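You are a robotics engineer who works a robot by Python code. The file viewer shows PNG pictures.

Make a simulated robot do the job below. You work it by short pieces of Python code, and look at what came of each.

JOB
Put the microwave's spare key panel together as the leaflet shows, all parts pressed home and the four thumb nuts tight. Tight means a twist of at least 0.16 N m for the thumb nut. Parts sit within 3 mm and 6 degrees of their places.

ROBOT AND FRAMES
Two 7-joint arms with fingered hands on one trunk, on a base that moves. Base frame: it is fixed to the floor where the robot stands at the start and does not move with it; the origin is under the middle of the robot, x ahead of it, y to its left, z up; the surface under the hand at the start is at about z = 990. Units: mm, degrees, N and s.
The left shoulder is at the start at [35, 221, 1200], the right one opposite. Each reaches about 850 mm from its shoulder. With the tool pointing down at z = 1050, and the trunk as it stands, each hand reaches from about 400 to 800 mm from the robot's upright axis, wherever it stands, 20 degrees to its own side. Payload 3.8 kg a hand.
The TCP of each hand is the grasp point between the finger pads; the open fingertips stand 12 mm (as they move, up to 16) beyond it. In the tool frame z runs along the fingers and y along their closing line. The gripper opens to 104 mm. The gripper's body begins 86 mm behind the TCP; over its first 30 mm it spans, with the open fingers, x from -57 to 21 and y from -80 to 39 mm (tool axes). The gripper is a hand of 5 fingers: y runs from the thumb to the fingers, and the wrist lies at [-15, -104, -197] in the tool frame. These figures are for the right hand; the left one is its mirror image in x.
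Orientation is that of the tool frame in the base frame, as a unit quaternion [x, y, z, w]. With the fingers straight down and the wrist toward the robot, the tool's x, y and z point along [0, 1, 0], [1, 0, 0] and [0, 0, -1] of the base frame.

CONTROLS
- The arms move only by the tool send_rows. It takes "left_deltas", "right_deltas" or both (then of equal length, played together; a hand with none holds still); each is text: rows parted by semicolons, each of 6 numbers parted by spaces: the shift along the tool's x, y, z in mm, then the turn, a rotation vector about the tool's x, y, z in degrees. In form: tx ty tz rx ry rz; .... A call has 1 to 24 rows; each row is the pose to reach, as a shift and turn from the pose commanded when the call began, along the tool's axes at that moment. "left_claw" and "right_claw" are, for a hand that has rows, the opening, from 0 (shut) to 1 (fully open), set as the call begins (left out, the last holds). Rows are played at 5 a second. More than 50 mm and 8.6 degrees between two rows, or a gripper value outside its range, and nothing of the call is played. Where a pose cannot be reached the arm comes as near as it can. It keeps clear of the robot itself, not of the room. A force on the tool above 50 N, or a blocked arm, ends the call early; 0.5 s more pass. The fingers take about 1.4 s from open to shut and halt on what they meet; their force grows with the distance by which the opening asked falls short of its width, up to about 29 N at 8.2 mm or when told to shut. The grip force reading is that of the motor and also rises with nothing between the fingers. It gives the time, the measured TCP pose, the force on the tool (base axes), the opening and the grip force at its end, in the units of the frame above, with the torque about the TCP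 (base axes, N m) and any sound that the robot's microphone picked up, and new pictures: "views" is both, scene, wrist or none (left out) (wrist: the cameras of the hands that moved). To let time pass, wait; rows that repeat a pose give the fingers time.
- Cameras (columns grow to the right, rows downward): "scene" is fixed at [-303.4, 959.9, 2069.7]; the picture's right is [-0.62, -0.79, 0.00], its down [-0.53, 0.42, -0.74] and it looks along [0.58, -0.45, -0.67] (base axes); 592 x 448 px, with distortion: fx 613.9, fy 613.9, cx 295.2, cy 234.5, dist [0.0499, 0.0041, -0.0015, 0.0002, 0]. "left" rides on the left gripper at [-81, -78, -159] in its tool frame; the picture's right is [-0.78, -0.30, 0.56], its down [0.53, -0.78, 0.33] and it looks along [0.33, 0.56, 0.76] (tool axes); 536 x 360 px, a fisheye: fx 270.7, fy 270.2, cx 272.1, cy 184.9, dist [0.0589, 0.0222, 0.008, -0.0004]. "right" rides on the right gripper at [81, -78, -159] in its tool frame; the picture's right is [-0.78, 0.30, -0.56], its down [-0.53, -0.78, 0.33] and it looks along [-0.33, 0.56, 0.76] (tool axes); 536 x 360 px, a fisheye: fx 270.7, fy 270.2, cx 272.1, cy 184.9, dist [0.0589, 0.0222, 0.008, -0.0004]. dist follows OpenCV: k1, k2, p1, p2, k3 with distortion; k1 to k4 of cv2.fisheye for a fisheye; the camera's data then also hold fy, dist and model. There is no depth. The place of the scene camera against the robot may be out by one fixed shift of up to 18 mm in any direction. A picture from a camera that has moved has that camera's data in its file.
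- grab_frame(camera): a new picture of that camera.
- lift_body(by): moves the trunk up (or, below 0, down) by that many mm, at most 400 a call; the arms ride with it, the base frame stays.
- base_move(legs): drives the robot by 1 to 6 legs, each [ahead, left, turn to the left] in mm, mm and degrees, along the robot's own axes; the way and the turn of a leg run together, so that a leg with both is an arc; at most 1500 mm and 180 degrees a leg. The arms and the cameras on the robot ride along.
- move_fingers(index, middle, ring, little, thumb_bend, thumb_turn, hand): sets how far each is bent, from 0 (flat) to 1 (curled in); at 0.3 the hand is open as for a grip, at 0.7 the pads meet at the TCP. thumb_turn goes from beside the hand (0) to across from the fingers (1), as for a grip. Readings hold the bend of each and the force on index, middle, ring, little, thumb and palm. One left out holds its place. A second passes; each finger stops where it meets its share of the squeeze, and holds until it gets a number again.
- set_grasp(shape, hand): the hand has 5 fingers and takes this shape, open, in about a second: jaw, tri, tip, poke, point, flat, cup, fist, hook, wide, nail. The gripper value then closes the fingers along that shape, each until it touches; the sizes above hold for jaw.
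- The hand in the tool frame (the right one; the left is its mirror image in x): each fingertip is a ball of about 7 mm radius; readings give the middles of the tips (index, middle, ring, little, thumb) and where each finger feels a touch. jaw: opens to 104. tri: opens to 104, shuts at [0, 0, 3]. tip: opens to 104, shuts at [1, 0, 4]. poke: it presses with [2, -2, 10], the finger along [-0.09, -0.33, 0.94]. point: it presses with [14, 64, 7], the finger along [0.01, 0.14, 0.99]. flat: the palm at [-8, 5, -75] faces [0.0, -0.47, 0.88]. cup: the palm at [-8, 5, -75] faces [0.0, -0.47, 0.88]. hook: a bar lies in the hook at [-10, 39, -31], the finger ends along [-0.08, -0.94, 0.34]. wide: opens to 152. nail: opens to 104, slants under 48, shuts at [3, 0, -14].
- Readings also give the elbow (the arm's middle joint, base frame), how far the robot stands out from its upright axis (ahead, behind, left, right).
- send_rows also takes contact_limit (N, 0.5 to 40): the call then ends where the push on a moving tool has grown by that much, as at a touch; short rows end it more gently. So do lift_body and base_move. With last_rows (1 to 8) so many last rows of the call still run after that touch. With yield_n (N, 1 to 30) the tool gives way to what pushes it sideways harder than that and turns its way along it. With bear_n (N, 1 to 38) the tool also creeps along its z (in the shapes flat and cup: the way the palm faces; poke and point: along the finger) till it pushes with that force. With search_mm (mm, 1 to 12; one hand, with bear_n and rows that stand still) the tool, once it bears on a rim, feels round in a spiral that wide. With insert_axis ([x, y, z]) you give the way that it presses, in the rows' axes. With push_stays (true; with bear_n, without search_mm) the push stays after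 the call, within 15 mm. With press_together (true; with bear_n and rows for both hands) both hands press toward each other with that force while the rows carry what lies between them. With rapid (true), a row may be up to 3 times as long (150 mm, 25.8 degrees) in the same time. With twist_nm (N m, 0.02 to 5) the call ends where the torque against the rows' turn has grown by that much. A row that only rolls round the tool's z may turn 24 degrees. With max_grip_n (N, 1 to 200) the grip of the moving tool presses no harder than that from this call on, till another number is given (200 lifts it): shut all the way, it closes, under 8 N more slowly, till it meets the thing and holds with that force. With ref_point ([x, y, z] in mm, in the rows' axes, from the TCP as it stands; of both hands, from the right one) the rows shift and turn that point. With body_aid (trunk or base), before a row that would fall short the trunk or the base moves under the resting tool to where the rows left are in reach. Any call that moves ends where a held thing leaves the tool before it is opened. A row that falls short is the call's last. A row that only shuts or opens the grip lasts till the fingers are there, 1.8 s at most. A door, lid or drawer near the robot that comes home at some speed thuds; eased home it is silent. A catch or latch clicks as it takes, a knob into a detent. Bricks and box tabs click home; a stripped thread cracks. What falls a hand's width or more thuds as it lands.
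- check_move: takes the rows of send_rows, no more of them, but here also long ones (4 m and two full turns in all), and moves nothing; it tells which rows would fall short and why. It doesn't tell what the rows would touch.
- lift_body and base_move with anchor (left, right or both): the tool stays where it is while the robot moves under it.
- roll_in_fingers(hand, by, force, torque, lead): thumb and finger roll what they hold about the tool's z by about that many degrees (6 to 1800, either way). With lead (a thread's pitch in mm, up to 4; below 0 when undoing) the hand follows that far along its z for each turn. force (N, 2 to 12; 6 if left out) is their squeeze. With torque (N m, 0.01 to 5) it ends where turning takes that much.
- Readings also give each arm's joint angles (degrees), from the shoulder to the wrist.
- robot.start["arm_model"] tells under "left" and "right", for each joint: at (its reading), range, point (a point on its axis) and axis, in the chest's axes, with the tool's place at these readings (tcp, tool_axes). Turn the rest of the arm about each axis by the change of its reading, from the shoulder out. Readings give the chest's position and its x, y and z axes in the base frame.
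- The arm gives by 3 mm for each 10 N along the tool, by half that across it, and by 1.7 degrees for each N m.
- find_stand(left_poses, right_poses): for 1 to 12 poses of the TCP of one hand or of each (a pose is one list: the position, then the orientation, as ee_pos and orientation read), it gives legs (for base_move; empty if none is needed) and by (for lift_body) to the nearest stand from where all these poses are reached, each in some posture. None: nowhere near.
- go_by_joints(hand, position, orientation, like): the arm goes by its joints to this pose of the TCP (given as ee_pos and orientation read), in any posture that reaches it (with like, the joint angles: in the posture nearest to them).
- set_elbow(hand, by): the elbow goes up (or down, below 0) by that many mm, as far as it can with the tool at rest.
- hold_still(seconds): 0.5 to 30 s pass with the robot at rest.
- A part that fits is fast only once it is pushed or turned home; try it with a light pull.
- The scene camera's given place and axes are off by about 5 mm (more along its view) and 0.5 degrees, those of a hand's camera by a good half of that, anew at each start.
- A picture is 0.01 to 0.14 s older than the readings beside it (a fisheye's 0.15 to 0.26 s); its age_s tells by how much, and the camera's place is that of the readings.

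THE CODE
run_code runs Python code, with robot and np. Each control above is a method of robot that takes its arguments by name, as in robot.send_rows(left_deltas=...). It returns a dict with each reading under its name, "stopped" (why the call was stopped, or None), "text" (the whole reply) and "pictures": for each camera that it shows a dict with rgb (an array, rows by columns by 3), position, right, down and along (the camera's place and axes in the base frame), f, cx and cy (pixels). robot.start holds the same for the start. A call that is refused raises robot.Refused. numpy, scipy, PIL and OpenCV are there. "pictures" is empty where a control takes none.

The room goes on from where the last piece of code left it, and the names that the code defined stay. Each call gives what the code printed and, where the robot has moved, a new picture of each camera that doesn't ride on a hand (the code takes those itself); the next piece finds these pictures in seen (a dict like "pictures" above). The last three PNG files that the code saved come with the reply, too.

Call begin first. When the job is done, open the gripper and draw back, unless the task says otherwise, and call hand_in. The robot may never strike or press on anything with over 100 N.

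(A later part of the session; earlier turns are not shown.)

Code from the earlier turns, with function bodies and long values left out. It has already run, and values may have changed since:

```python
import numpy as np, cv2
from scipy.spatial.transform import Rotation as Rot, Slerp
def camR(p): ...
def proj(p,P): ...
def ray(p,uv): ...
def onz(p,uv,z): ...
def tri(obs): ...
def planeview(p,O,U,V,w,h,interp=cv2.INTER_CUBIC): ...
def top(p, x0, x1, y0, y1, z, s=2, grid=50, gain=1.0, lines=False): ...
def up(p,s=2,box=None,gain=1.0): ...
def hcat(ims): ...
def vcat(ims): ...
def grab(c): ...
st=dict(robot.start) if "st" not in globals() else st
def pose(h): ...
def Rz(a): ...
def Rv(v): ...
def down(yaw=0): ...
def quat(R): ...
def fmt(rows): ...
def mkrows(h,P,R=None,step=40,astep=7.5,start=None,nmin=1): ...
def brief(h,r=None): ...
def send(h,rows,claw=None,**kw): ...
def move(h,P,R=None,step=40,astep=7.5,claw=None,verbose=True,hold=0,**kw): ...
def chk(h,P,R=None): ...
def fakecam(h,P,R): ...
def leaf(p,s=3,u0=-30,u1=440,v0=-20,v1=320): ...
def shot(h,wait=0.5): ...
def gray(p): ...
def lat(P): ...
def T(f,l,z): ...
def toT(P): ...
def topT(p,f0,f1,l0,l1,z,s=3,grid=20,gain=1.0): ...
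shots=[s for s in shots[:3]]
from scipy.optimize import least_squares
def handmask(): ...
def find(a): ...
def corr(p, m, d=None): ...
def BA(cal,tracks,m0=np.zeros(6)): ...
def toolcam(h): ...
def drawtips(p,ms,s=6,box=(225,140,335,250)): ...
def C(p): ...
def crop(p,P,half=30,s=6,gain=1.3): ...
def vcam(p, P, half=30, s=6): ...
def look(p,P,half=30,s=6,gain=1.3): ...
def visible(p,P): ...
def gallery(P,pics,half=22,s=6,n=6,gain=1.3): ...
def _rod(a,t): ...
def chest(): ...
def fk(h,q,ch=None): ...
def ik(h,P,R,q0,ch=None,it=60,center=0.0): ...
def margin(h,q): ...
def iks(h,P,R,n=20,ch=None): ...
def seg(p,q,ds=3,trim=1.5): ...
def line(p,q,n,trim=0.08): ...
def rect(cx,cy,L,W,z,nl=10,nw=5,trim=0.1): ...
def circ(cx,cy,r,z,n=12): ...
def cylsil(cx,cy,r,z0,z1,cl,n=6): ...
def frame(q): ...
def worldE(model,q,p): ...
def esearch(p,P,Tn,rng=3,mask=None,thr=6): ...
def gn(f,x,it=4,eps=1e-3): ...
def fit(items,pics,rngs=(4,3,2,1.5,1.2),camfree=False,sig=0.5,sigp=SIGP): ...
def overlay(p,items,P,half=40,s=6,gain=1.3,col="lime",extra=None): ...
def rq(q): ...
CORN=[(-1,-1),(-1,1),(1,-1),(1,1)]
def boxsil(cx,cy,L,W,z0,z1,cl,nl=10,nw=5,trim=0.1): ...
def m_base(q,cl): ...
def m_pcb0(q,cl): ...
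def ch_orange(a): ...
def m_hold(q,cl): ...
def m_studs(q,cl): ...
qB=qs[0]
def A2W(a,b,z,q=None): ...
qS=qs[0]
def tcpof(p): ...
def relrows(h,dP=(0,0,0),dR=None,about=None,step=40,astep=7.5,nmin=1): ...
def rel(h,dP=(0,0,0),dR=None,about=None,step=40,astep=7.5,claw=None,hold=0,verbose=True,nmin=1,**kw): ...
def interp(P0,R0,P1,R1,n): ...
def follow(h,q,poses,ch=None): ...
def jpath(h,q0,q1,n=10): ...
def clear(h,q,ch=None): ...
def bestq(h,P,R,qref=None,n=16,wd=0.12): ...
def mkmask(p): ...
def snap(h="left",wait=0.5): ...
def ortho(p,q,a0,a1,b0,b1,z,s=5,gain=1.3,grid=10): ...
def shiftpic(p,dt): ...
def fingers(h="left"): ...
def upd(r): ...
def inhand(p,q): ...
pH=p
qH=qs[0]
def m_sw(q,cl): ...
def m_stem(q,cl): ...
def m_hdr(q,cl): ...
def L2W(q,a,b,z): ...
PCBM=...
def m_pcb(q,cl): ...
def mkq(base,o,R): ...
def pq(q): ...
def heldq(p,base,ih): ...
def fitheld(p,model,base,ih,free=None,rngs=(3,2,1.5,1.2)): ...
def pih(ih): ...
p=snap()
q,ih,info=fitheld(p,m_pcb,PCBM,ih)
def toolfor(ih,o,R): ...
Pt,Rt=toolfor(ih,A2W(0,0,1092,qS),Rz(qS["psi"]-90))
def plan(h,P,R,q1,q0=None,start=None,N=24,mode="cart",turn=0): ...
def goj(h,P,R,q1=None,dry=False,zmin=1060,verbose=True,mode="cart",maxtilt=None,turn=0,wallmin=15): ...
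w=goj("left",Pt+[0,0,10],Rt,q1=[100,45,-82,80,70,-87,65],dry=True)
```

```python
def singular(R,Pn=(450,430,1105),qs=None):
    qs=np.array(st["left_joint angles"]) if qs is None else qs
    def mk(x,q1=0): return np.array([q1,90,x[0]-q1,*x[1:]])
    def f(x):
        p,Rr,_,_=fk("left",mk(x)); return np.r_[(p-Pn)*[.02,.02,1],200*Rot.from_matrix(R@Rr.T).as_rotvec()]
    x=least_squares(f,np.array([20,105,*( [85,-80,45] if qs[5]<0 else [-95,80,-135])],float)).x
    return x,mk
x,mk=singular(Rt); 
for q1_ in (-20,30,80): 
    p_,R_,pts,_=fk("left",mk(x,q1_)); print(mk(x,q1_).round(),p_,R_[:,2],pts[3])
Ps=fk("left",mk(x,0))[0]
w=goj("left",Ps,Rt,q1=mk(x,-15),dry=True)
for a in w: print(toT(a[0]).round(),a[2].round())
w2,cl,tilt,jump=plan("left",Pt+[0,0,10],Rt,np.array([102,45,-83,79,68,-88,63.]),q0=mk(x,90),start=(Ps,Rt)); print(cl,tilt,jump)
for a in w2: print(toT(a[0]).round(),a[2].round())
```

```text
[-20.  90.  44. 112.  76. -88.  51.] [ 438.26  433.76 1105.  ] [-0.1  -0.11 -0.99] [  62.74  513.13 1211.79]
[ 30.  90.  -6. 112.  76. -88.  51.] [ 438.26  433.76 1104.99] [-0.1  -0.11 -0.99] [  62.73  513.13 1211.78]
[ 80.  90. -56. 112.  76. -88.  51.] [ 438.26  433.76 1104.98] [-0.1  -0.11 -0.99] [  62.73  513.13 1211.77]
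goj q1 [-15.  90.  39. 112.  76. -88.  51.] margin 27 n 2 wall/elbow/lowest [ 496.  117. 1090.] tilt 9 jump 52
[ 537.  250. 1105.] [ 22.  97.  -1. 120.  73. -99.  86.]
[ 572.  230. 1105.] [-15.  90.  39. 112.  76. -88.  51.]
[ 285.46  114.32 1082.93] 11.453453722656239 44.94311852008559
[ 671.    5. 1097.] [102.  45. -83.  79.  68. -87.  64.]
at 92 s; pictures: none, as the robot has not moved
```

```python
def gq(h,q):
    P,R=fk(h,q)[:2]
    r=upd(robot.go_by_joints(hand=h,position=[float(v) for v in P],orientation=quat(R),like=[float(v) for v in q]))
    if r["stopped"]: brief(h); raise RuntimeError(r["stopped"])
goj("left",Ps,Rt,q1=mk(x,25))
gq("left",mk(x,90)); print(st["left_joint angles"])
goj("left",Pt+[0,0,10],Rt,q1=[102,45,-83,79,68,-88,63])
p=snap(); q,ih,info=fitheld(p,m_pcb,PCBM,ih); print(pih(ih),info["inl"],info["n"],pq(q)); fingers()
up(p).save("a.png")
```

```text
goj q1 [ 25.  90.  -1. 112.  76. -88.  51.] margin 27 n 2 wall/elbow/lowest [ 496.  117. 1089.] tilt 9 jump 54
left p [ 438.3  433.5 1104.2] z [-0.1  -0.11 -0.99] yaw 29.9 F [-0.2, 1.1, -0.4] M [0.03, -0.05, 0.05] w 68.7 gf 12.2 ff [9.4, 1.6, 0.0, 0.0, 11.0, 0.0] | stop: None
   q [31.9, 89.0, -7.7, 112.0, 75.2, -88.4, 51.2]
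[31.4, 90.0, -7.4, 112.2, 75.9, -87.8, 51.4]
goj q1 [102.  45. -83.  79.  68. -87.  64.] margin 28 n 3 wall/elbow/lowest [ 285.   64. 1080.] tilt 11 jump 39
left p [ 617.   265.9 1096.3] z [-0.11 -0.11 -0.99] yaw 29.6 F [-0.3, 0.1, -1.2] M [-0.02, 0.0, 0.02] w 68.9 gf 12.1 ff [9.4, 1.3, 0.0, 0.1, 10.7, 0.0] | stop: None
   q [98.8, 44.3, -78.2, 78.7, 65.4, -89.5, 62.2]
(array([-4.52,  2.25, -5.52]), array([-8.61,  3.31,  2.32])) 154 191 {'x': 622.26, 'y': 262.97, 'z': 1102.29, 'psi': 27.57, 'rx': 0.59, 'ry': -0.01}
   w 68.9 ff [9.4, 1.3, 0.1, 0.1, 10.7, 0.1] tips [[-9.0, 43.9, 4.0], [9.5, 38.1, 4.3], [0.6, -43.3, 2.9]] touch [[-9.0, 42.7, -8.2], [8.0, 44.2, -11.9], None, None, [0.2, -38.2, 0.5]] meanF [0.54, -0.15, -0.6]
at 102 s; pictures: scene, a.png
```

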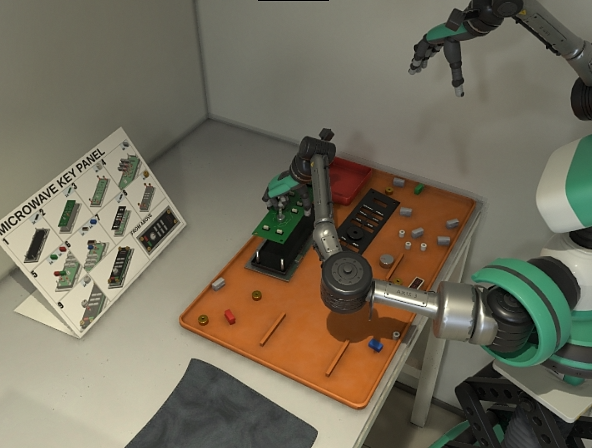

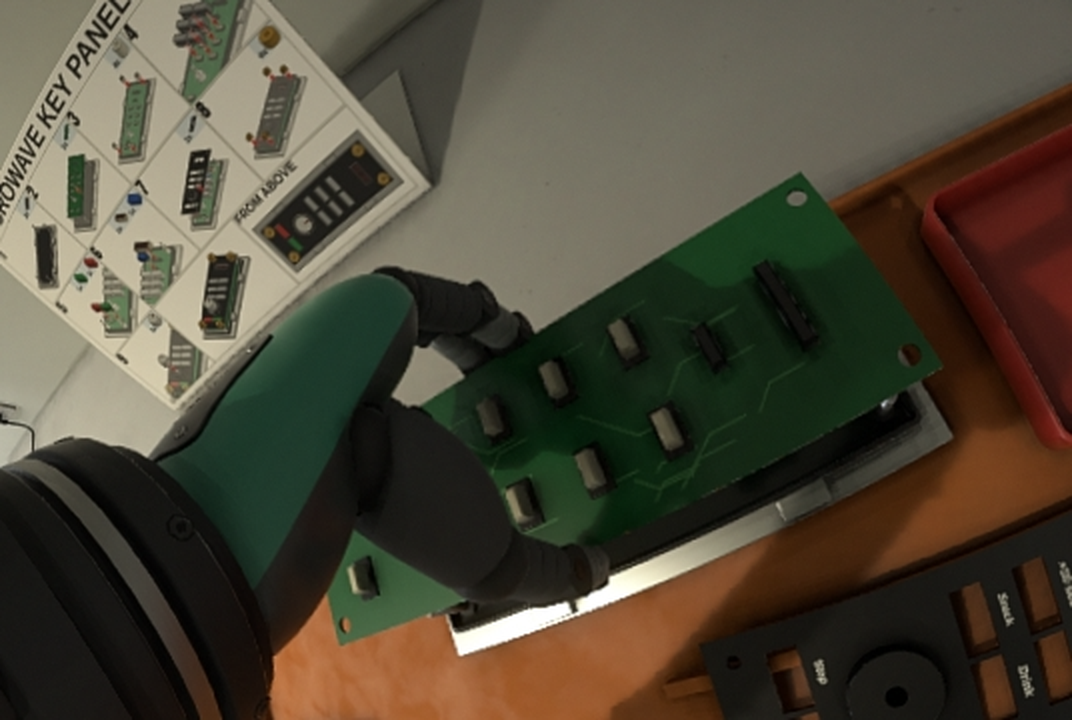

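```python
def polymask(p,pts,mask=None,grow=3):
    m=(p["mask"] if mask is None else mask).copy(); pts=np.asarray(pts,float)
    dense=np.vstack([np.linspace(pts[i],pts[(i+1)%len(pts)],12) for i in range(len(pts))])
    uv=np.round(proj(p,dense)).astype(np.int32); cv2.fillPoly(m,[uv],0); cv2.polylines(m,[uv],True,0,2*grow+1); return m
def camfit(p,items,mask=None,rngs=(3,2,1.5,1.2),sigp=np.array([.8,.8,.8,.07,.07,.07])):
    pp=dict(p); 
    if mask is not None: pp["mask"]=mask
    _,ps,info=fit([(m,q,{}) for m,q in items],[pp],rngs=rngs,camfree=True,sigp=sigp)
    o=ps[0]; o["mask"]=p["mask"]; return o,info
def plate_state(model,base,ih,show=None):
    p=snap(); q,ih2,info=fitheld(p,model,base,ih)
    cs=[L2W(q,i*q["L"]/2,j*q["W"]/2,0) for i,j in ((-1,-1),(1,-1),(1,1),(-1,1))]
    pc,inf2=camfit(p,[(m_hold,qB)],polymask(p,cs))
    q=heldq(pc,base,ih2); o,R=frame(qS)
    hol=np.array([R.T@(L2W(q,i*121,j*33,0)-o)-[i*121,j*33,-o[2]] for i,j in CORN])
    print("held",pih(ih2),info["inl"],"cam",inf2["cam"][0],inf2["inl"],inf2["n"],"| psi err %.2f rx %.2f ry %.2f"%(q["psi"]-qS["psi"],q["rx"],q["ry"]),"F",st.get("left_mean force")); print("   holes",hol.round(1).tolist())
    return pc,q,ih2
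def plate_to(pc,q,z,frac=1.0,**kw):
    o,R=frame(q); Rg=Rz(qS["psi"]-90); dR=Rg@R.T
    dR=Rot.from_rotvec(Rot.from_matrix(dR).as_rotvec()*frac).as_matrix()
    d=A2W(0,0,z,qS)-o; d[:2]*=frac
    Pc,_=tcpof(pc); return rel("left",d,dR,about=pose("left")[0]+(o-Pc),verbose=False,**kw)
pc,q,ih=plate_state(m_pcb,PCBM,ih)
plate_to(pc,q,1070,step=10); pc,q,ih=plate_state(m_pcb,PCBM,ih)
plate_to(pc,q,1053,step=5); pc,q,ih=plate_state(m_pcb,PCBM,ih)
plate_to(pc,q,1052,step=5); pc,q,ih=plate_state(m_pcb,PCBM,ih)
def holeviews(pc,q,model):
    return hcat([overlay(pc,[(model,q),(m_hold,qB),(m_studs,qS)],L2W(q,i*121,j*33,-5),22,9,1.4,extra=[A2W(i*121,j*33,1045,qS)]) for i,j in ((-1,-1),(1,-1),(1,1))])
holeviews(pc,q,m_pcb).save("a.png"); up(pc).save("b.png")
```

```text
held (array([-4.5 ,  2.22, -5.56]), array([-8.63,  3.38,  2.32])) 151 cam [-0.59  0.22  0.23  0.01  0.02  0.09] 42 46 | psi err 0.02 rx 0.67 ry 0.04 F [-0.24, -0.02, -0.99]
   holes [[-0.4, 0.1, 1103.6], [-0.5, 0.1, 1103.9], [-0.5, 0.2, 1101.0], [-0.5, 0.2, 1101.3]]
held (array([-4.49,  2.18, -5.63]), array([-8.63,  3.32,  2.34])) 156 cam [-0.38  0.03  0.34  0.01  0.02  0.1 ] 34 44 | psi err -0.08 rx -0.16 ry -0.11 F [0.24, 0.36, -0.47]
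   holes [[0.4, -0.8, 1069.4], [0.5, -0.8, 1069.4], [0.4, -1.1, 1070.2], [0.5, -1.1, 1070.2]]
held (array([-5.02,  1.9 , -6.35]), array([-8.09,  3.75,  2.1 ])) 151 cam [-0.83 -0.72 -0.21 -0.03  0.02  0.09] 30 45 | psi err 0.17 rx -0.05 ry 0.63 F [-0.25, 0.39, -1.24]
   holes [[0.8, -0.8, 1054.9], [0.6, -0.8, 1054.3], [0.8, -0.0, 1053.9], [0.6, -0.0, 1053.2]]
held (array([-4.95,  1.9 , -6.3 ]), array([-7.78,  3.68,  2.1 ])) 150 cam [0.03 0.01 0.3  0.   0.   0.09] 37 45 | psi err 0.14 rx -0.12 ry 0.21 F [0.3, -0.24, -0.18]
   holes [[1.0, 0.8, 1052.9], [0.9, 0.7, 1052.6], [1.0, 1.3, 1052.9], [0.9, 1.3, 1052.6]]
at 107 s; pictures: scene, a.png, b.png
```

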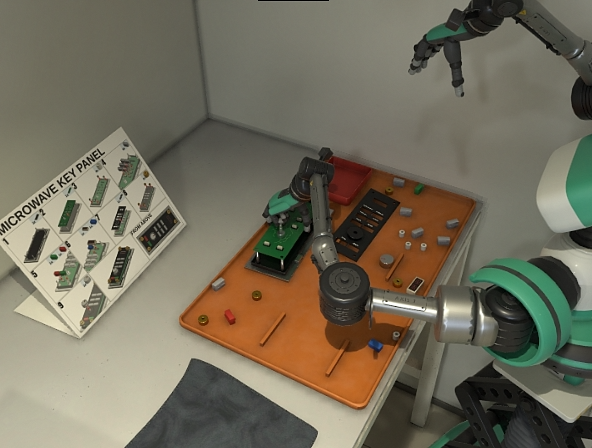

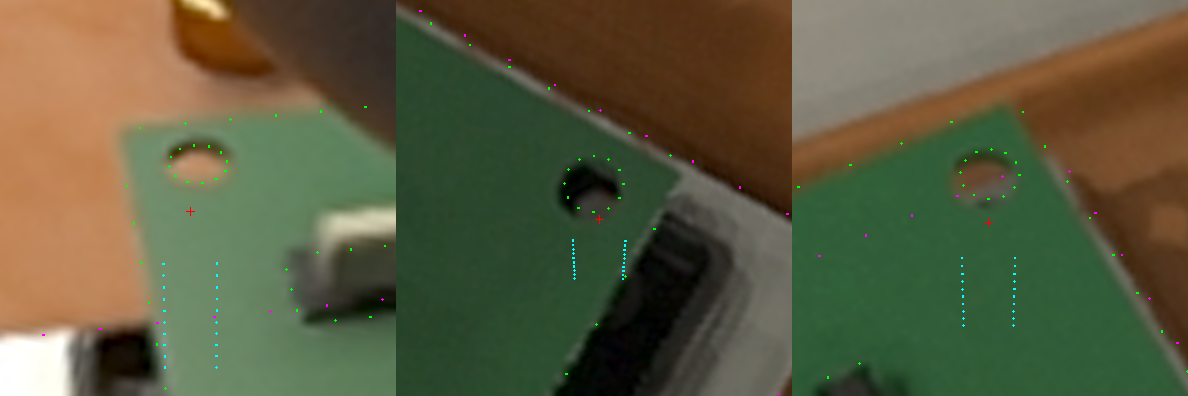

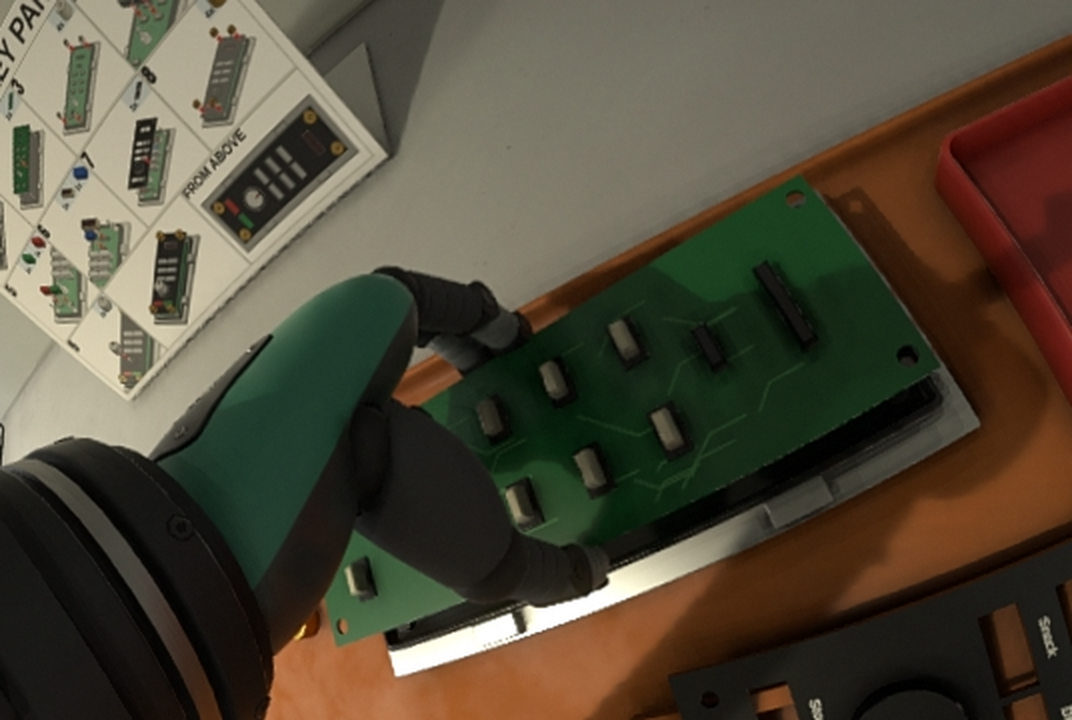

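```python
def ch_green(a): return (2*a[...,1:2]-a[...,:1]-a[...,2:3])*0.8
def m_pcbout(q,cl): return np.vstack([rect(0,0,q["L"],q["W"],0,40,16,0.03)]+[circ(i*121,j*33,q["r"],0,12) for i,j in CORN])
m_pcbout.chan=ch_green
def m_pcbin(q,cl): return np.vstack([m_sw(q,cl),m_hdr(q,cl)])
def fitheld(p,model,base,ih,free=None,rngs=(2,1.5,1.2)):
    q=heldq(p,base,ih); ms=model if isinstance(model,list) else [model]
    qs,_,info=fit([(m_,q,(free or dict(x=2,y=2,z=2,psi=2,rx=2,ry=2)) if k==0 else {}) for k,m_ in enumerate(ms)],[p],rngs=rngs)
    return qs[0],inhand(p,qs[0]),info
PCB=[m_pcbout,m_pcbin]
ih0=(np.array([-4.5,2.2,-5.6]),Rv([-8.63,3.32,2.34])@np.diag([-1,1,-1]))
for p in shots[-7:]:
    q,ih,info=fitheld(p,PCB,PCBM,ih0); print(pih(ih),info["inl"],info["n"],info["med"])
pc,q,ih=plate_state(PCB,PCBM,ih)
for k in range(3):
    plate_to(pc,q,1050,step=5); pc,q,ih=plate_state(PCB,PCBM,ih)
    if np.linalg.norm(frame(q)[0][:2]-frame(qS)[0][:2])<0.4: break
holeviews(pc,q,m_pcbout).save("a.png")
```

```text
(array([-4.74,  2.15, -5.47]), array([-8.35,  2.68,  2.  ])) 184 198 0.16
(array([-4.46,  2.2 , -5.58]), array([-8.06,  2.93,  2.47])) 182 198 0.16
(array([-4.61,  2.19, -5.57]), array([-8.16,  3.3 ,  2.24])) 168 188 0.23
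(array([-4.5 ,  2.19, -5.53]), array([-8.29,  3.31,  2.28])) 164 192 0.2
(array([-4.55,  2.18, -5.56]), array([-8.32,  3.41,  2.25])) 163 189 0.23
(array([-4.57,  2.16, -5.72]), array([-8.86,  4.17,  2.  ])) 164 191 0.2
(array([-4.56,  2.16, -5.73]), array([-8.95,  4.23,  2.01])) 159 190 0.2
held (array([-4.63,  2.17, -5.74]), array([-9.02,  4.27,  1.98])) 159 cam [ 0.07 -0.08  0.04 -0.   -0.    0.06] 44 44 | psi err 0.22 rx 0.99 ry -0.58 F [-0.44, -0.14, -0.9]
   holes [[0.9, 0.8, 1052.6], [0.7, 0.8, 1053.7], [0.9, 1.7, 1050.0], [0.7, 1.7, 1051.1]]
held (array([-4.4 ,  2.18, -5.93]), array([-8.94,  3.8 ,  2.6 ])) 162 cam [-0.56 -0.12  0.08 -0.    0.02  0.07] 43 44 | psi err -0.34 rx -0.32 ry -0.09 F [-0.09, 0.45, -1.0]
   holes [[-1.3, 1.3, 1049.7], [-0.9, 1.3, 1049.7], [-1.3, -0.2, 1051.1], [-0.9, -0.2, 1051.1]]
held (array([-4.51,  2.13, -6.03]), array([-8.82,  3.78,  2.59])) 162 cam [0.04 0.11 0.27 0.01 0.   0.08] 40 44 | psi err -0.23 rx -0.28 ry -0.14 F [0.1, 0.29, -1.13]
   holes [[-0.1, 0.4, 1048.9], [0.1, 0.4, 1048.9], [-0.2, -0.5, 1050.2], [0.1, -0.5, 1050.2]]
at 109 s; pictures: scene, a.png
```

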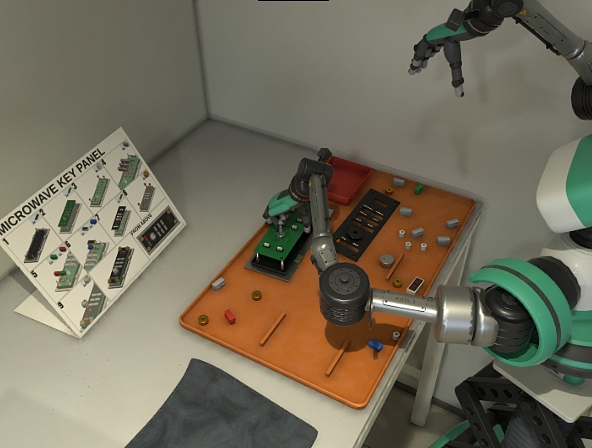

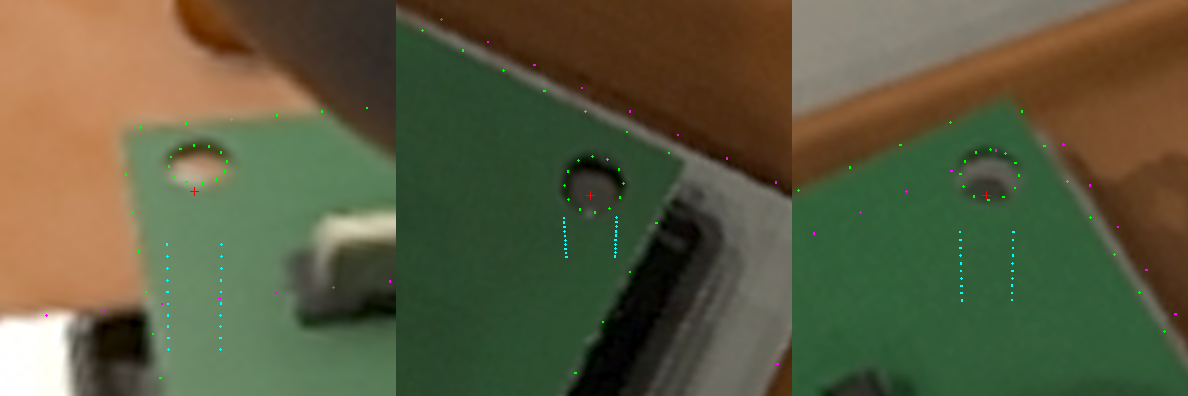

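```python
rel("left",[0,0,-12],step=1.0,contact_limit=3)
pc,q,ih=plate_state(PCB,PCBM,ih); fingers()
holeviews(pc,q,m_pcbout).save("a.png")
```

```text
left p [ 616.7  264.6 1032.2] z [-0.1  -0.14 -0.98] yaw 29.6 F [-1.3, -0.7, -0.6] M [0.0, -0.04, 0.02] w 69.8 gf 11.7 ff [9.7, 1.0, 0.0, 0.1, 10.8, 0.1] | stop: None
held (array([-4.47,  2.18, -5.64]), array([-9.57,  3.6 ,  2.31])) 146 cam [ 0.46 -0.02 -0.63 -0.01 -0.02  0.05] 44 45 | psi err -0.06 rx -0.21 ry -0.76 F [0.4, 0.12, -0.18]
   holes [[0.9, -0.5, 1035.7], [0.9, -0.5, 1036.3], [0.8, -0.7, 1037.9], [0.9, -0.7, 1038.6]]
   w 69.8 ff [9.7, 1.1, 0.0, 0.0, 10.8, 0.0] tips [[-9.0, 43.9, 4.0], [9.4, 38.3, 3.3], [0.0, -42.9, 2.7]] touch [[-8.7, 42.1, -11.1], [8.4, 43.4, -11.3], None, None, [0.4, -38.4, 0.6]] meanF [0.4, 0.12, -0.18]
at 113 s; pictures: scene, a.png
```

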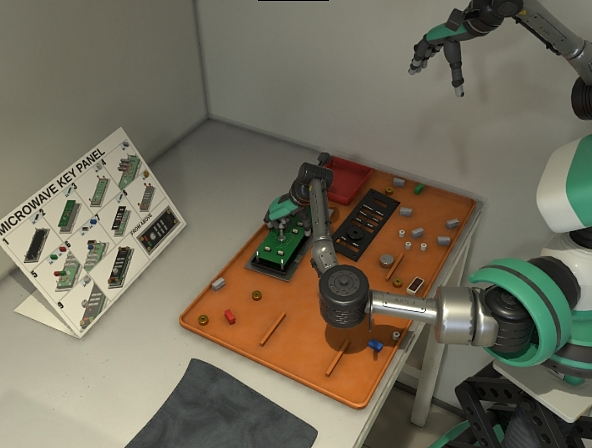

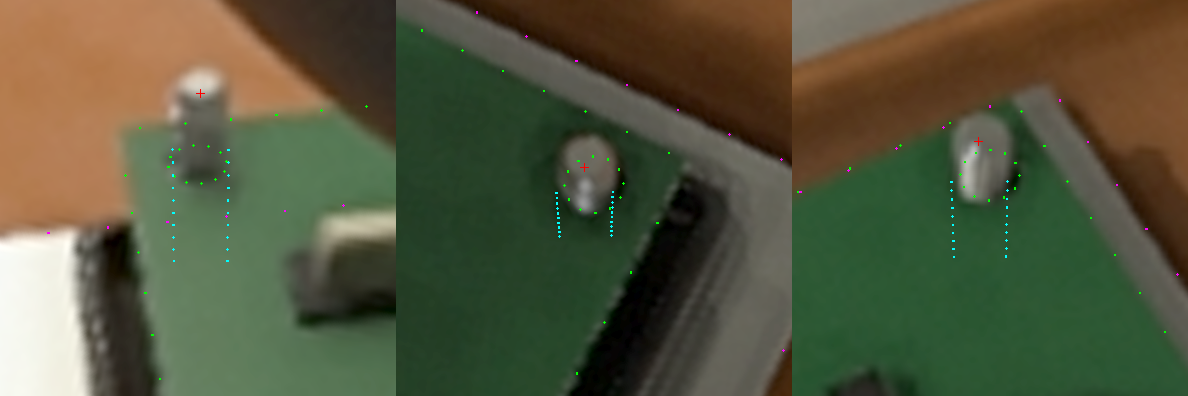

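```python
rel("left",[0,0,-24],step=1.0,contact_limit=3)
pc,q,ih=plate_state(PCB,PCBM,ih); fingers()
up(pc).save("a.png")
```

```text
Traceback (most recent call last):
  File "code38", line 2, in <module>
    rel("left",[0,0,-24],step=1.0,contact_limit=3)
    ~~~^^^^^^^^^^^^^^^^^^^^^^^^^^^^^^^^^^^^^^^^^^^
  File "code22", line 18, in rel
    r=send(h,rows,claw,**kw)
Refused: the rows must be a list of 1 to 24 entries
at 113 s; pictures: none, as the robot has not moved
```

```python
rel("left",[0,0,-22],step=1.05,contact_limit=3)
pc,q,ih=plate_state(PCB,PCBM,ih); fingers()
up(pc).save("a.png")
```

```text
left p [ 616.5  262.6 1028.7] z [-0.1  -0.14 -0.98] yaw 29.6 F [0.5, 0.3, 0.2] M [-0.02, -0.01, 0.06] w 67.9 gf 12.2 ff [13.5, 1.3, 0.0, 0.1, 11.1, 0.0] | stop: stopped in row 5 (left hand): the force on the tool changed by as much as was asked; the commanded pose now lies on the row's line, as far along as the tool got
held (array([-4.63,  2.1 , -6.04]), array([-9.48,  3.58,  2.35])) 143 cam [ 0.41  0.67  0.2   0.03 -0.01  0.03] 45 47 | psi err -0.02 rx -0.18 ry -0.75 F [-0.16, -0.2, -0.47]
   holes [[0.6, -1.0, 1034.2], [0.7, -1.0, 1034.8], [0.6, -1.1, 1036.3], [0.6, -1.1, 1037.0]]
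   w 67.9 ff [12.6, 1.2, 0.1, 0.0, 11.3, 0.0] tips [[-9.0, 43.9, 4.0], [8.4, 37.1, 2.6], [0.0, -42.9, 2.7]] touch [[-10.7, 42.7, -11.6], [8.2, 43.8, -11.8], None, None, [-0.8, -37.5, 1.7]] meanF [-0.16, -0.2, -0.47]
at 115 s; pictures: scene, a.png
```

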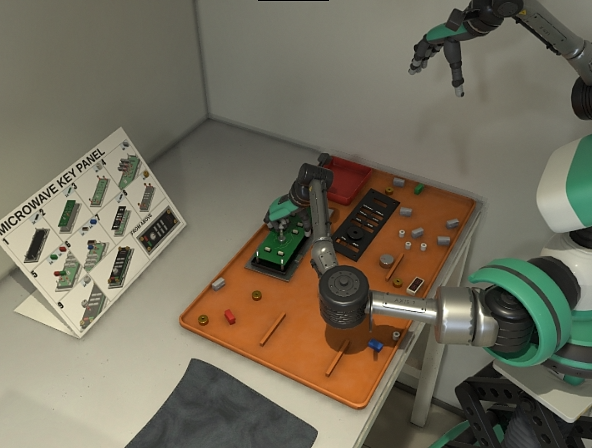

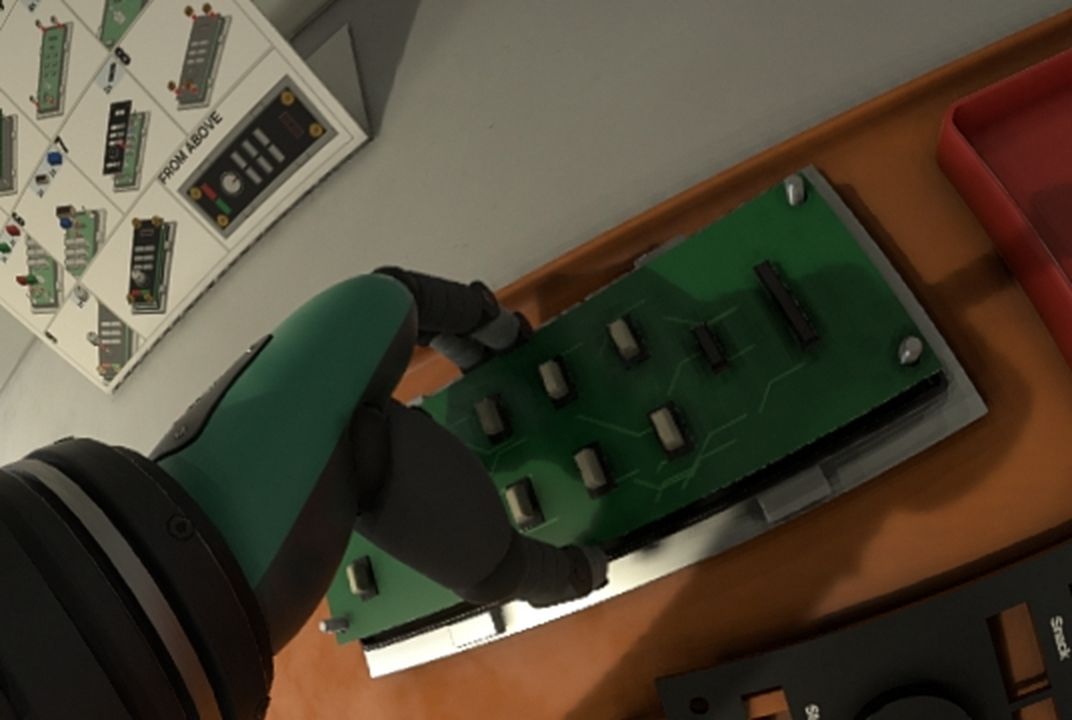

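```python
rel("left",[0,0,1.5],verbose=False)
for c in (0.70,0.76,0.82,0.88,0.95):
    send("left",[[0]*6],claw=c); fingers()
rel("left",[0,0,50],step=10)
p=snap(); up(p).save("a.png")
pc,inf=camfit(p,[(m_hold,qB)]); print(inf)
q=dict(PCBM,x=qS["x"],y=qS["y"],psi=qS["psi"],z=1013)
qs,_,info=fit([(m_pcbout,q,dict(x=1,y=1,z=5,psi=.5,rx=1,ry=1)),(m_pcbin,q,{})],[pc],rngs=(5,4,3,2,1.5,1.2)); print(pq(qs[0]),info)
```

```text
w 70.8 ff [6.4, 0.0, 0.1, 0.1, 0.3, 0.0] tips [[-9.4, 45.6, 3.5], [8.0, 40.5, 3.0], [0.5, -45.2, 3.3]] touch [[-7.3, 46.7, 1.6], None, None, None, [-0.3, -38.2, 1.2]] meanF [0.17, 0.16, -0.2]
   w 78.0 ff [32.4, 0.0, 0.0, 0.0, 0.0, 0.0] tips [[-8.0, 46.3, 4.5], [8.2, 43.0, 3.2], [0.0, -48.9, 3.2]] touch [[-5.5, 48.7, 4.6], None, None, None, None] meanF [-0.01, -0.56, 1.95]
   w 83.8 ff [42.5, 2.1, 0.1, 0.1, 0.0, 0.0] tips [[-8.1, 48.2, 3.1], [9.3, 49.0, 4.6], [0.1, -51.3, 3.7]] touch [[-4.4, 50.9, 3.7], [9.1, 53.4, 8.9], None, None, None] meanF [-1.75, -2.47, 4.05]
   w 89.9 ff [0.6, 6.5, 0.0, 0.0, 0.0, 0.0] tips [[-9.1, 54.8, 3.3], [8.8, 50.0, 4.4], [0.0, -52.6, 3.1]] touch [[-9.5, 46.2, -3.0], [11.1, 52.7, 8.3], None, None, None] meanF [-3.2, -1.91, 3.21]
   w 95.3 ff [3.7, 10.9, 0.0, 0.0, 0.0, 0.0] tips [[-7.9, 57.5, 3.9], [8.6, 52.6, 3.5], [-0.4, -56.7, 0.9]] touch [[-8.5, 49.1, -3.0], [13.3, 55.3, 8.9], None, None, None] meanF [-4.38, -2.23, 4.35]
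left p [ 616.1  266.2 1082.4] z [-0.1  -0.13 -0.99] yaw 29.7 F [0.6, 0.6, 0.6] M [0.0, 0.01, 0.01] w 96.9 gf 0.1 ff [0.0, 0.0, 0.0, 0.0, 0.1, 0.1] | stop: None
{'n': 73, 'inl': 65, 'med': 0.23, 'sd': {}, 'cam': array([[-0.11, -0.07, -0.2 , -0.01,  0.  ,  0.09]])}
{'x': 621.48, 'y': 262.3, 'z': 1024.78, 'psi': 27.54, 'rx': 0.82, 'ry': -2.43} {'n': 178, 'inl': 114, 'med': 0.36, 'sd': {'0x': 0.1, '0y': 0.1, '0z': 0.33, '0psi': 0.09, '0rx': 0.44, '0ry': 0.63}, 'cam': array([], shape=(0, 6), dtype=float64)}
at 123 s; pictures: scene, a.png
```

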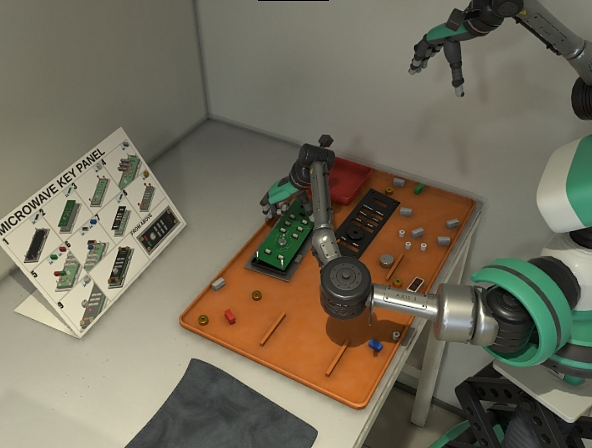

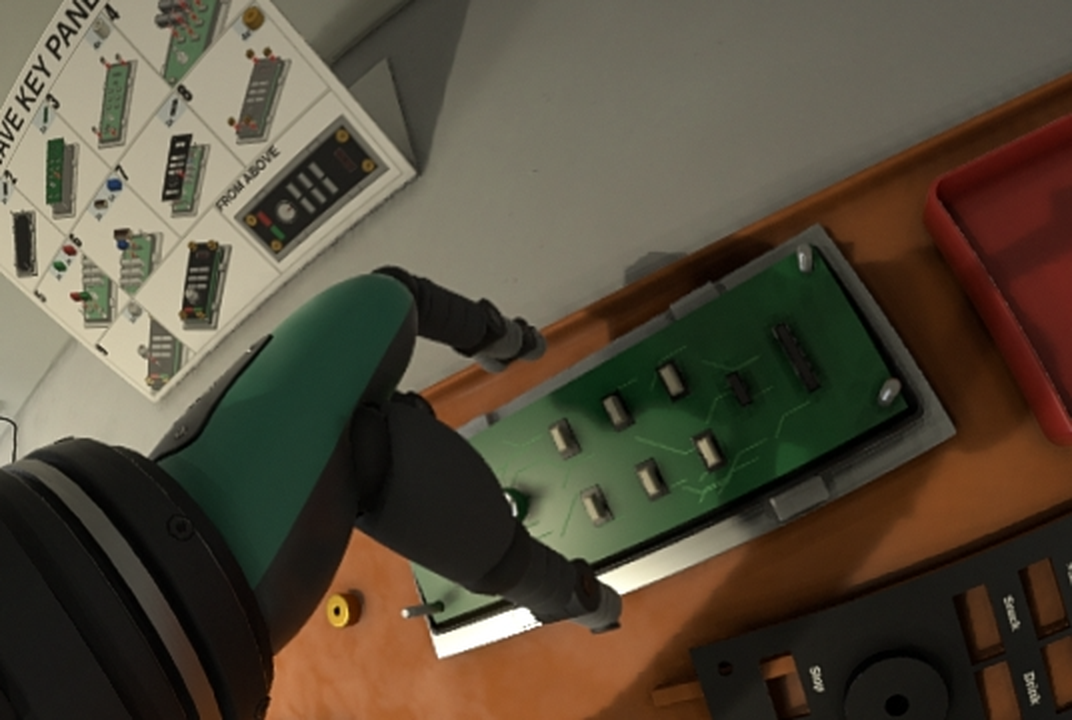

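```python
vs=[p]
upd(robot.set_grasp(shape="tip",hand="left")); send("left",[[0]*6],claw=0.1)
for P,y in [(A2W(-90,20,1090),27),(A2W(20,-60,1085),10),(A2W(-130,-50,1085),10)]:
    move("left",P,down(y)); vs.append(snap())
print(st["left_joint angles"])
q=dict(PCBM,x=qS["x"],y=qS["y"],psi=qS["psi"],z=1016)
qb=dict(qB)
qs,ps,info=fit([(m_pcbout,q,dict(x=1,y=1,z=5,psi=.5,rx=1,ry=1)),(m_pcbin,q,{}),(m_hold,qb,dict(x=1,y=1,psi=.3))],vs,rngs=(5,4,3,2,1.5,1.2),camfree=True); print(pq(qs[0]),pq(qs[2]),pq(qB),info)
qA=qs[0]
vcat([overlay(ps[i],[(m_pcbout,qA),(m_pcbin,qA),(m_hold,qs[2])],A2W(0,0,1012),160,4).crop((0,250,1280,1030)) for i in (1,3)]).save("a.png")
```

```text
left p [ 598.5  354.7 1092.6] z [-0. -0. -1.] yaw 26.8 F [0.4, -0.3, -0.8] M [0.0, 0.01, 0.0] w 8.1 gf 0.1 ff [0.0, 0.0, 0.1, 0.0, 0.0, 0.0] | stop: None
left p [ 576.9  215.4 1083.7] z [ 0.  0. -1.] yaw 9.8 F [-0.1, -0.3, 0.7] M [0.01, -0.01, -0.03] w 8.1 gf 0.0 ff [0.1, 0.0, 0.1, 0.1, 0.1, 0.1] | stop: None
left p [ 516.7  357.2 1082. ] z [ 0.   -0.01 -1.  ] yaw 10.2 F [0.3, 0.0, 0.4] M [0.0, -0.06, 0.0] w 8.1 gf 0.0 ff [0.0, 0.1, 0.0, 0.0, 0.0, 0.1] | stop: None
[91.8, 77.6, -74.0, 109.7, 69.1, -74.9, 43.4]
{'x': 621.53, 'y': 262.56, 'z': 1024.99, 'psi': 27.65, 'rx': 4.88, 'ry': -9.18} {'x': 621.94, 'y': 262.95, 'z': 1003.84, 'psi': 27.62, 'rx': 0, 'ry': 0} {'x': np.float64(621.79), 'y': np.float64(262.7), 'z': 1003.84, 'psi': 27.71, 'rx': 0, 'ry': 0} {'n': 1170, 'inl': 1010, 'med': 0.24, 'sd': {'0x': 0.36, '0y': 0.36, '0z': 0.17, '0psi': 0.05, '0rx': 0.1, '0ry': 0.14, '2x': 0.37, '2y': 0.38, '2psi': 0.05}, 'cam': array([[-0.  ,  0.08, -0.16, -0.  , -0.  ,  0.08],
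       [ 0.15,  0.09,  0.59, -0.02, -0.01, -0.  ],
       [ 0.03, -0.44,  0.19,  0.03,  0.04, -0.05],
       [-0.29,  0.42,  0.91, -0.02,  0.02, -0.02]])}
at 132 s; pictures: scene, a.png
```

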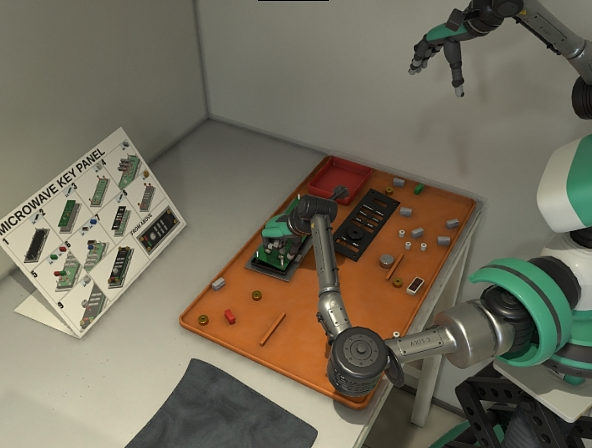

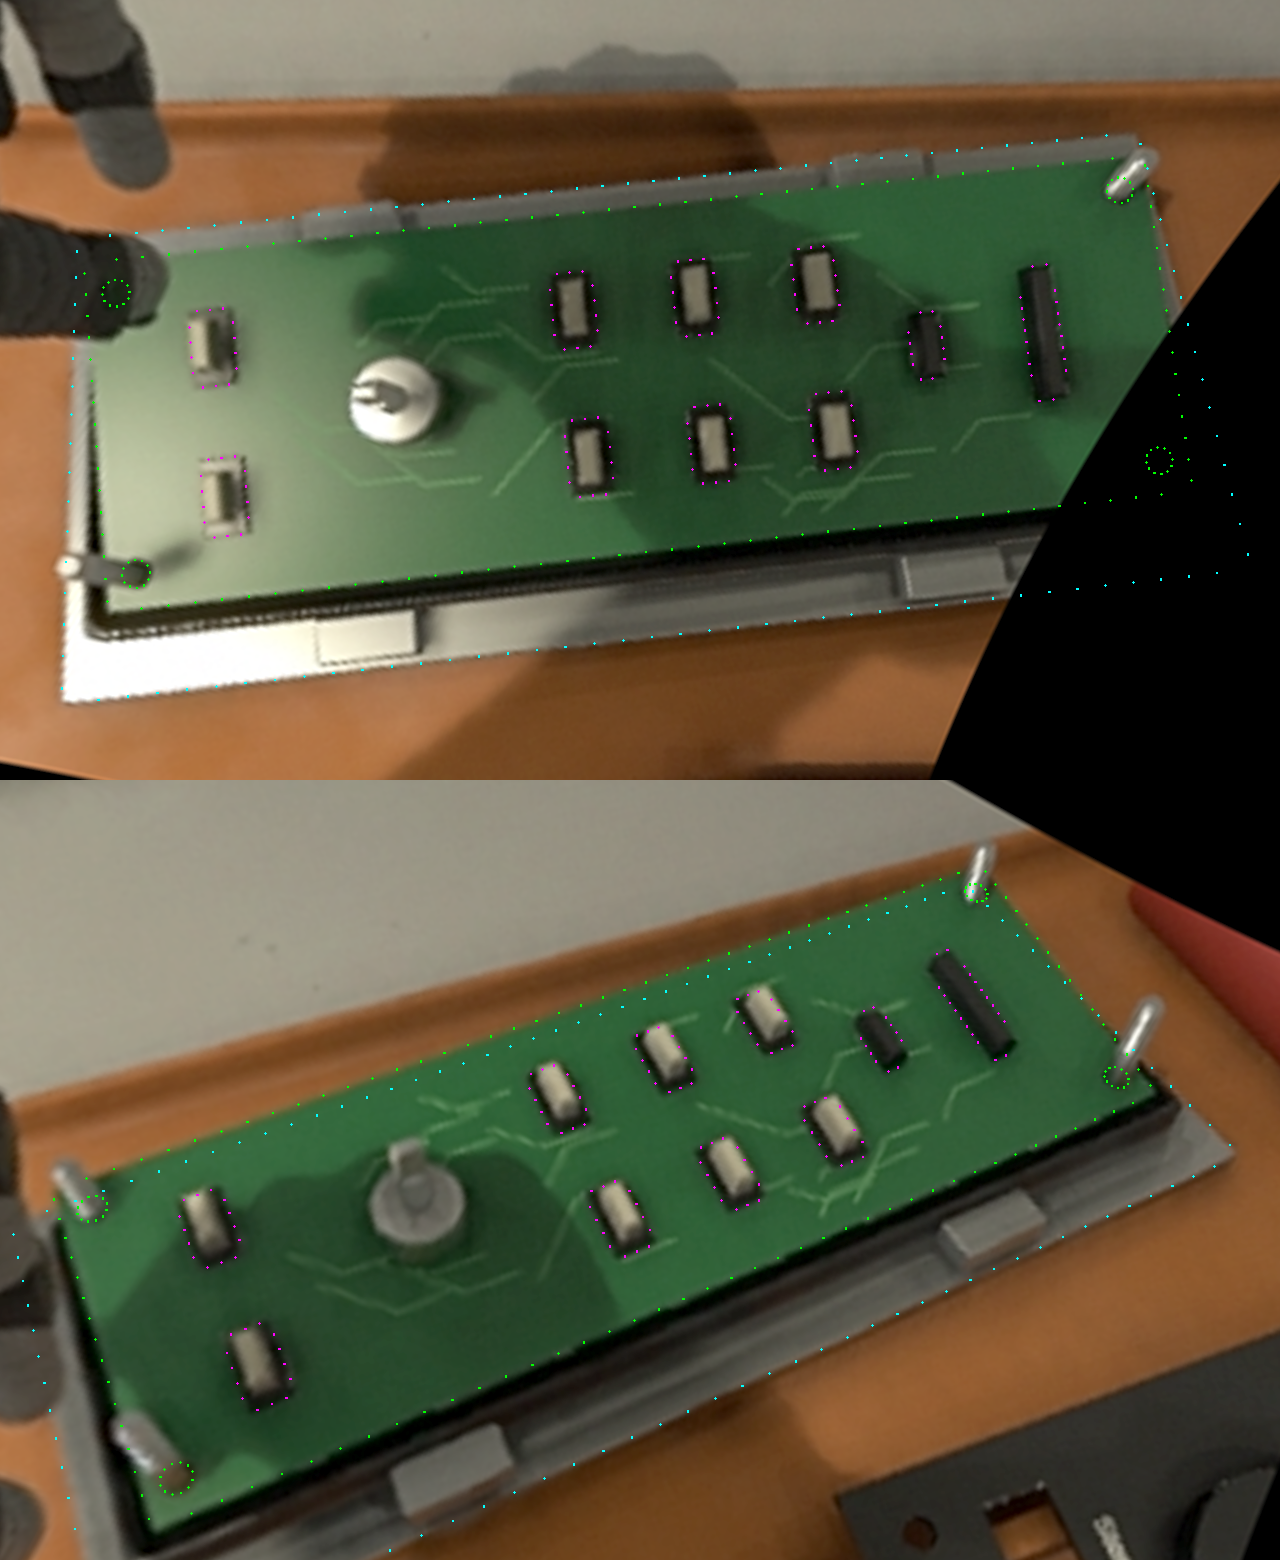

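```python
upd(robot.set_grasp(shape="poke",hand="left")); print(st["left_fingertips"])
POKE=np.array([-2,-2,10.])
R=down(27.6)
move("left",A2W(0,33,1060,qS)-R@POKE,R)
move("left",A2W(0,33,1040,qS)-R@POKE,R)
p=snap(); look(p,A2W(0,33,1030,qS),50,6).save("a.png")
r=rel("left",[0,0,-28],step=1.4,contact_limit=4); fingers()
P,R=pose("left"); print("tip z",(P+R@POKE)[2])
p=snap(); 
qs,ps,info=fit([(m_pcbout,dict(qA,rx=0,ry=0,z=(P+R@POKE)[2]),dict(x=1,y=1,z=5,psi=.5,rx=3,ry=3))],[p],rngs=(5,4,3,2,1.5,1.2)); print(pq(qs[0]),info["inl"],info["n"])
up(p).save("b.png")
```

```text
[[-1.5, 5.8, 4.8], [9.1, -3.3, -45.8], [24.9, -7.3, -51.4], [38.5, -8.6, -54.7], [-10.7, 1.1, -39.2]]
left p [ 653.1  276.7 1071.7] z [ 0.  0. -1.] yaw 27.3 F [-0.7, 0.6, -0.4] M [-0.02, -0.03, -0.01] w 0.0 gf 0.0 ff [0.1, 0.0, 0.1, 0.0, 0.0, 0.1] | stop: None
left p [ 651.4  282.9 1047.5] z [ 0.  0. -1.] yaw 27.5 F [-0.2, -0.1, 0.5] M [-0.01, -0.02, 0.0] w 0.0 gf 0.2 ff [0.0, 0.0, 0.0, 0.0, 0.1, 0.0] | stop: None
left p [ 650.4  281.2 1040.7] z [ 0.  0. -1.] yaw 27.5 F [-0.7, -0.3, 1.6] M [-0.01, 0.03, 0.02] w 0.0 gf 0.0 ff [1.5, 0.0, 0.0, 0.0, 0.0, 0.1] | stop: stopped in row 10 (left hand): the force on the tool changed by as much as was asked; the commanded pose now lies on the row's line, as far along as the tool got
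   w 0.0 ff [1.5, 0.0, 0.0, 0.0, 0.0, 0.1] tips [[-1.9, -1.2, 3.5], [8.2, -3.2, -47.3], [-6.2, -3.0, -40.9]] touch [[-5.0, 1.3, 11.5], None, None, None, None] meanF None
tip z 1030.6945261183923
{'x': 621.65, 'y': 263.49, 'z': 1025.99, 'psi': 27.53, 'rx': 4.32, 'ry': -8.54} 93 104
at 139 s; pictures: scene, a.png, b.png
```

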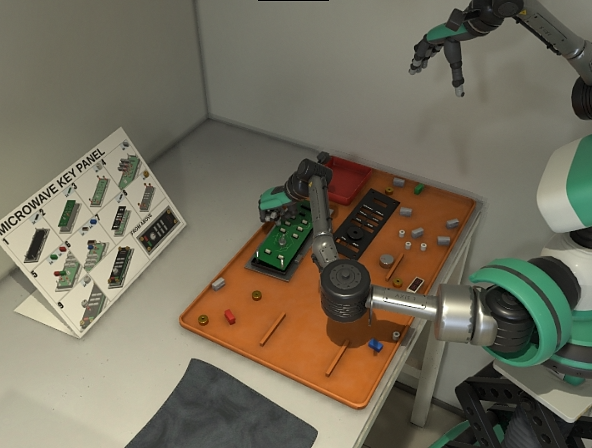

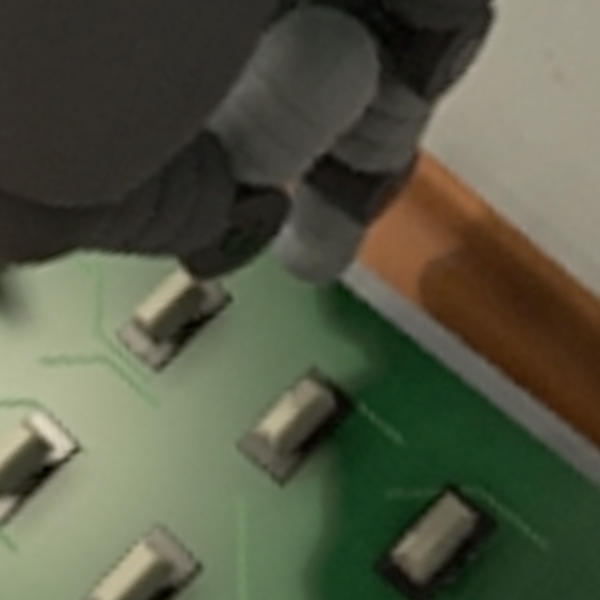

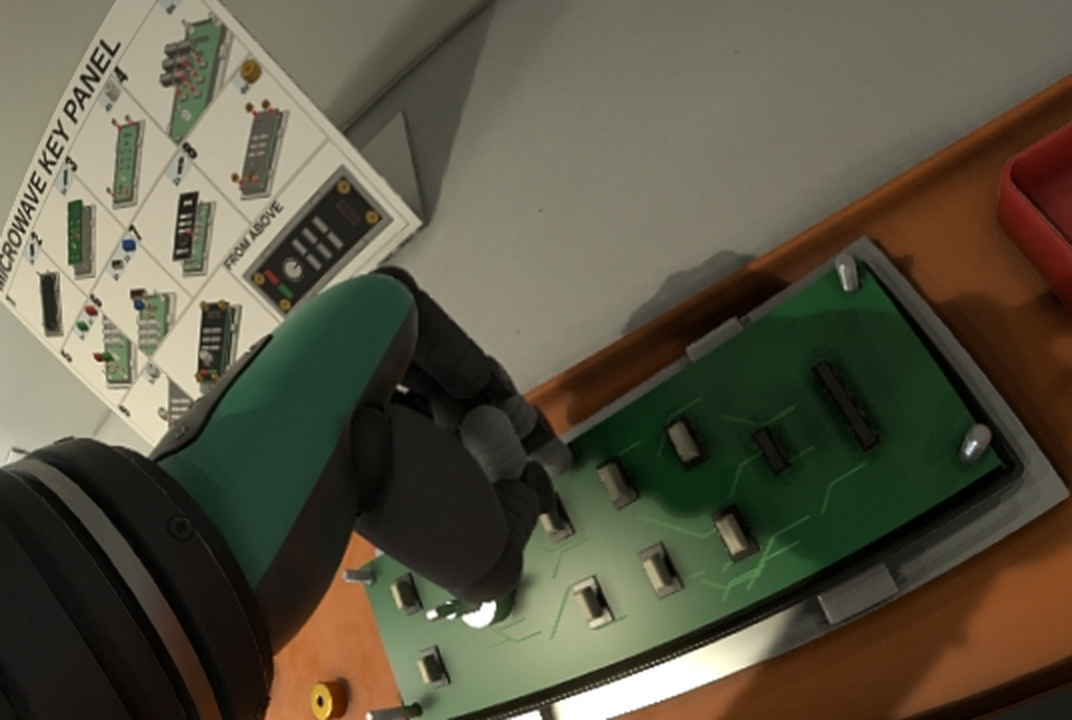

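```python
r=rel("left",[0,0,-20],step=1.0,contact_limit=9); fingers()
P,R=pose("left"); print("tip z",(P+R@POKE)[2])
p=snap(); print(st["left_mean force"])
for q in (qA,dict(qA,rx=0,ry=0,z=(P+R@POKE)[2])):
    qs,ps,info=fit([(m_pcbout,q,dict(x=1,y=1,z=5,psi=.5,rx=3,ry=3)),(m_pcbin,q,{})],[p],rngs=(5,4,3,2,1.5,1.2)); print(pq(qs[0]),info["inl"],info["n"])
up(p).save("b.png")
```

```text
left p [ 650.4  282.9 1025.5] z [ 0.01  0.   -1.  ] yaw 27.3 F [0.4, 0.8, 9.1] M [-0.01, -0.04, 0.01] w 0.0 gf 0.0 ff [8.6, 0.0, 0.0, 0.0, 0.1, 0.0] | stop: None
   w 0.0 ff [8.6, 0.0, 0.0, 0.0, 0.1, 0.0] tips [[-2.6, 0.1, 2.8], [8.2, -3.2, -47.3], [-6.2, -3.0, -40.9]] touch [[-5.5, 3.1, 11.0], None, None, None, None] meanF None
tip z 1015.4825194725433
[0.28, 0.33, 8.89]
{'x': 620.48, 'y': 263.36, 'z': 1021.04, 'psi': 27.58, 'rx': 5.38, 'ry': -11.48} 101 135
{'x': 622.01, 'y': 261.91, 'z': 1015.8, 'psi': 27.75, 'rx': 0.53, 'ry': -0.58} 180 227
at 144 s; pictures: scene, b.png
```

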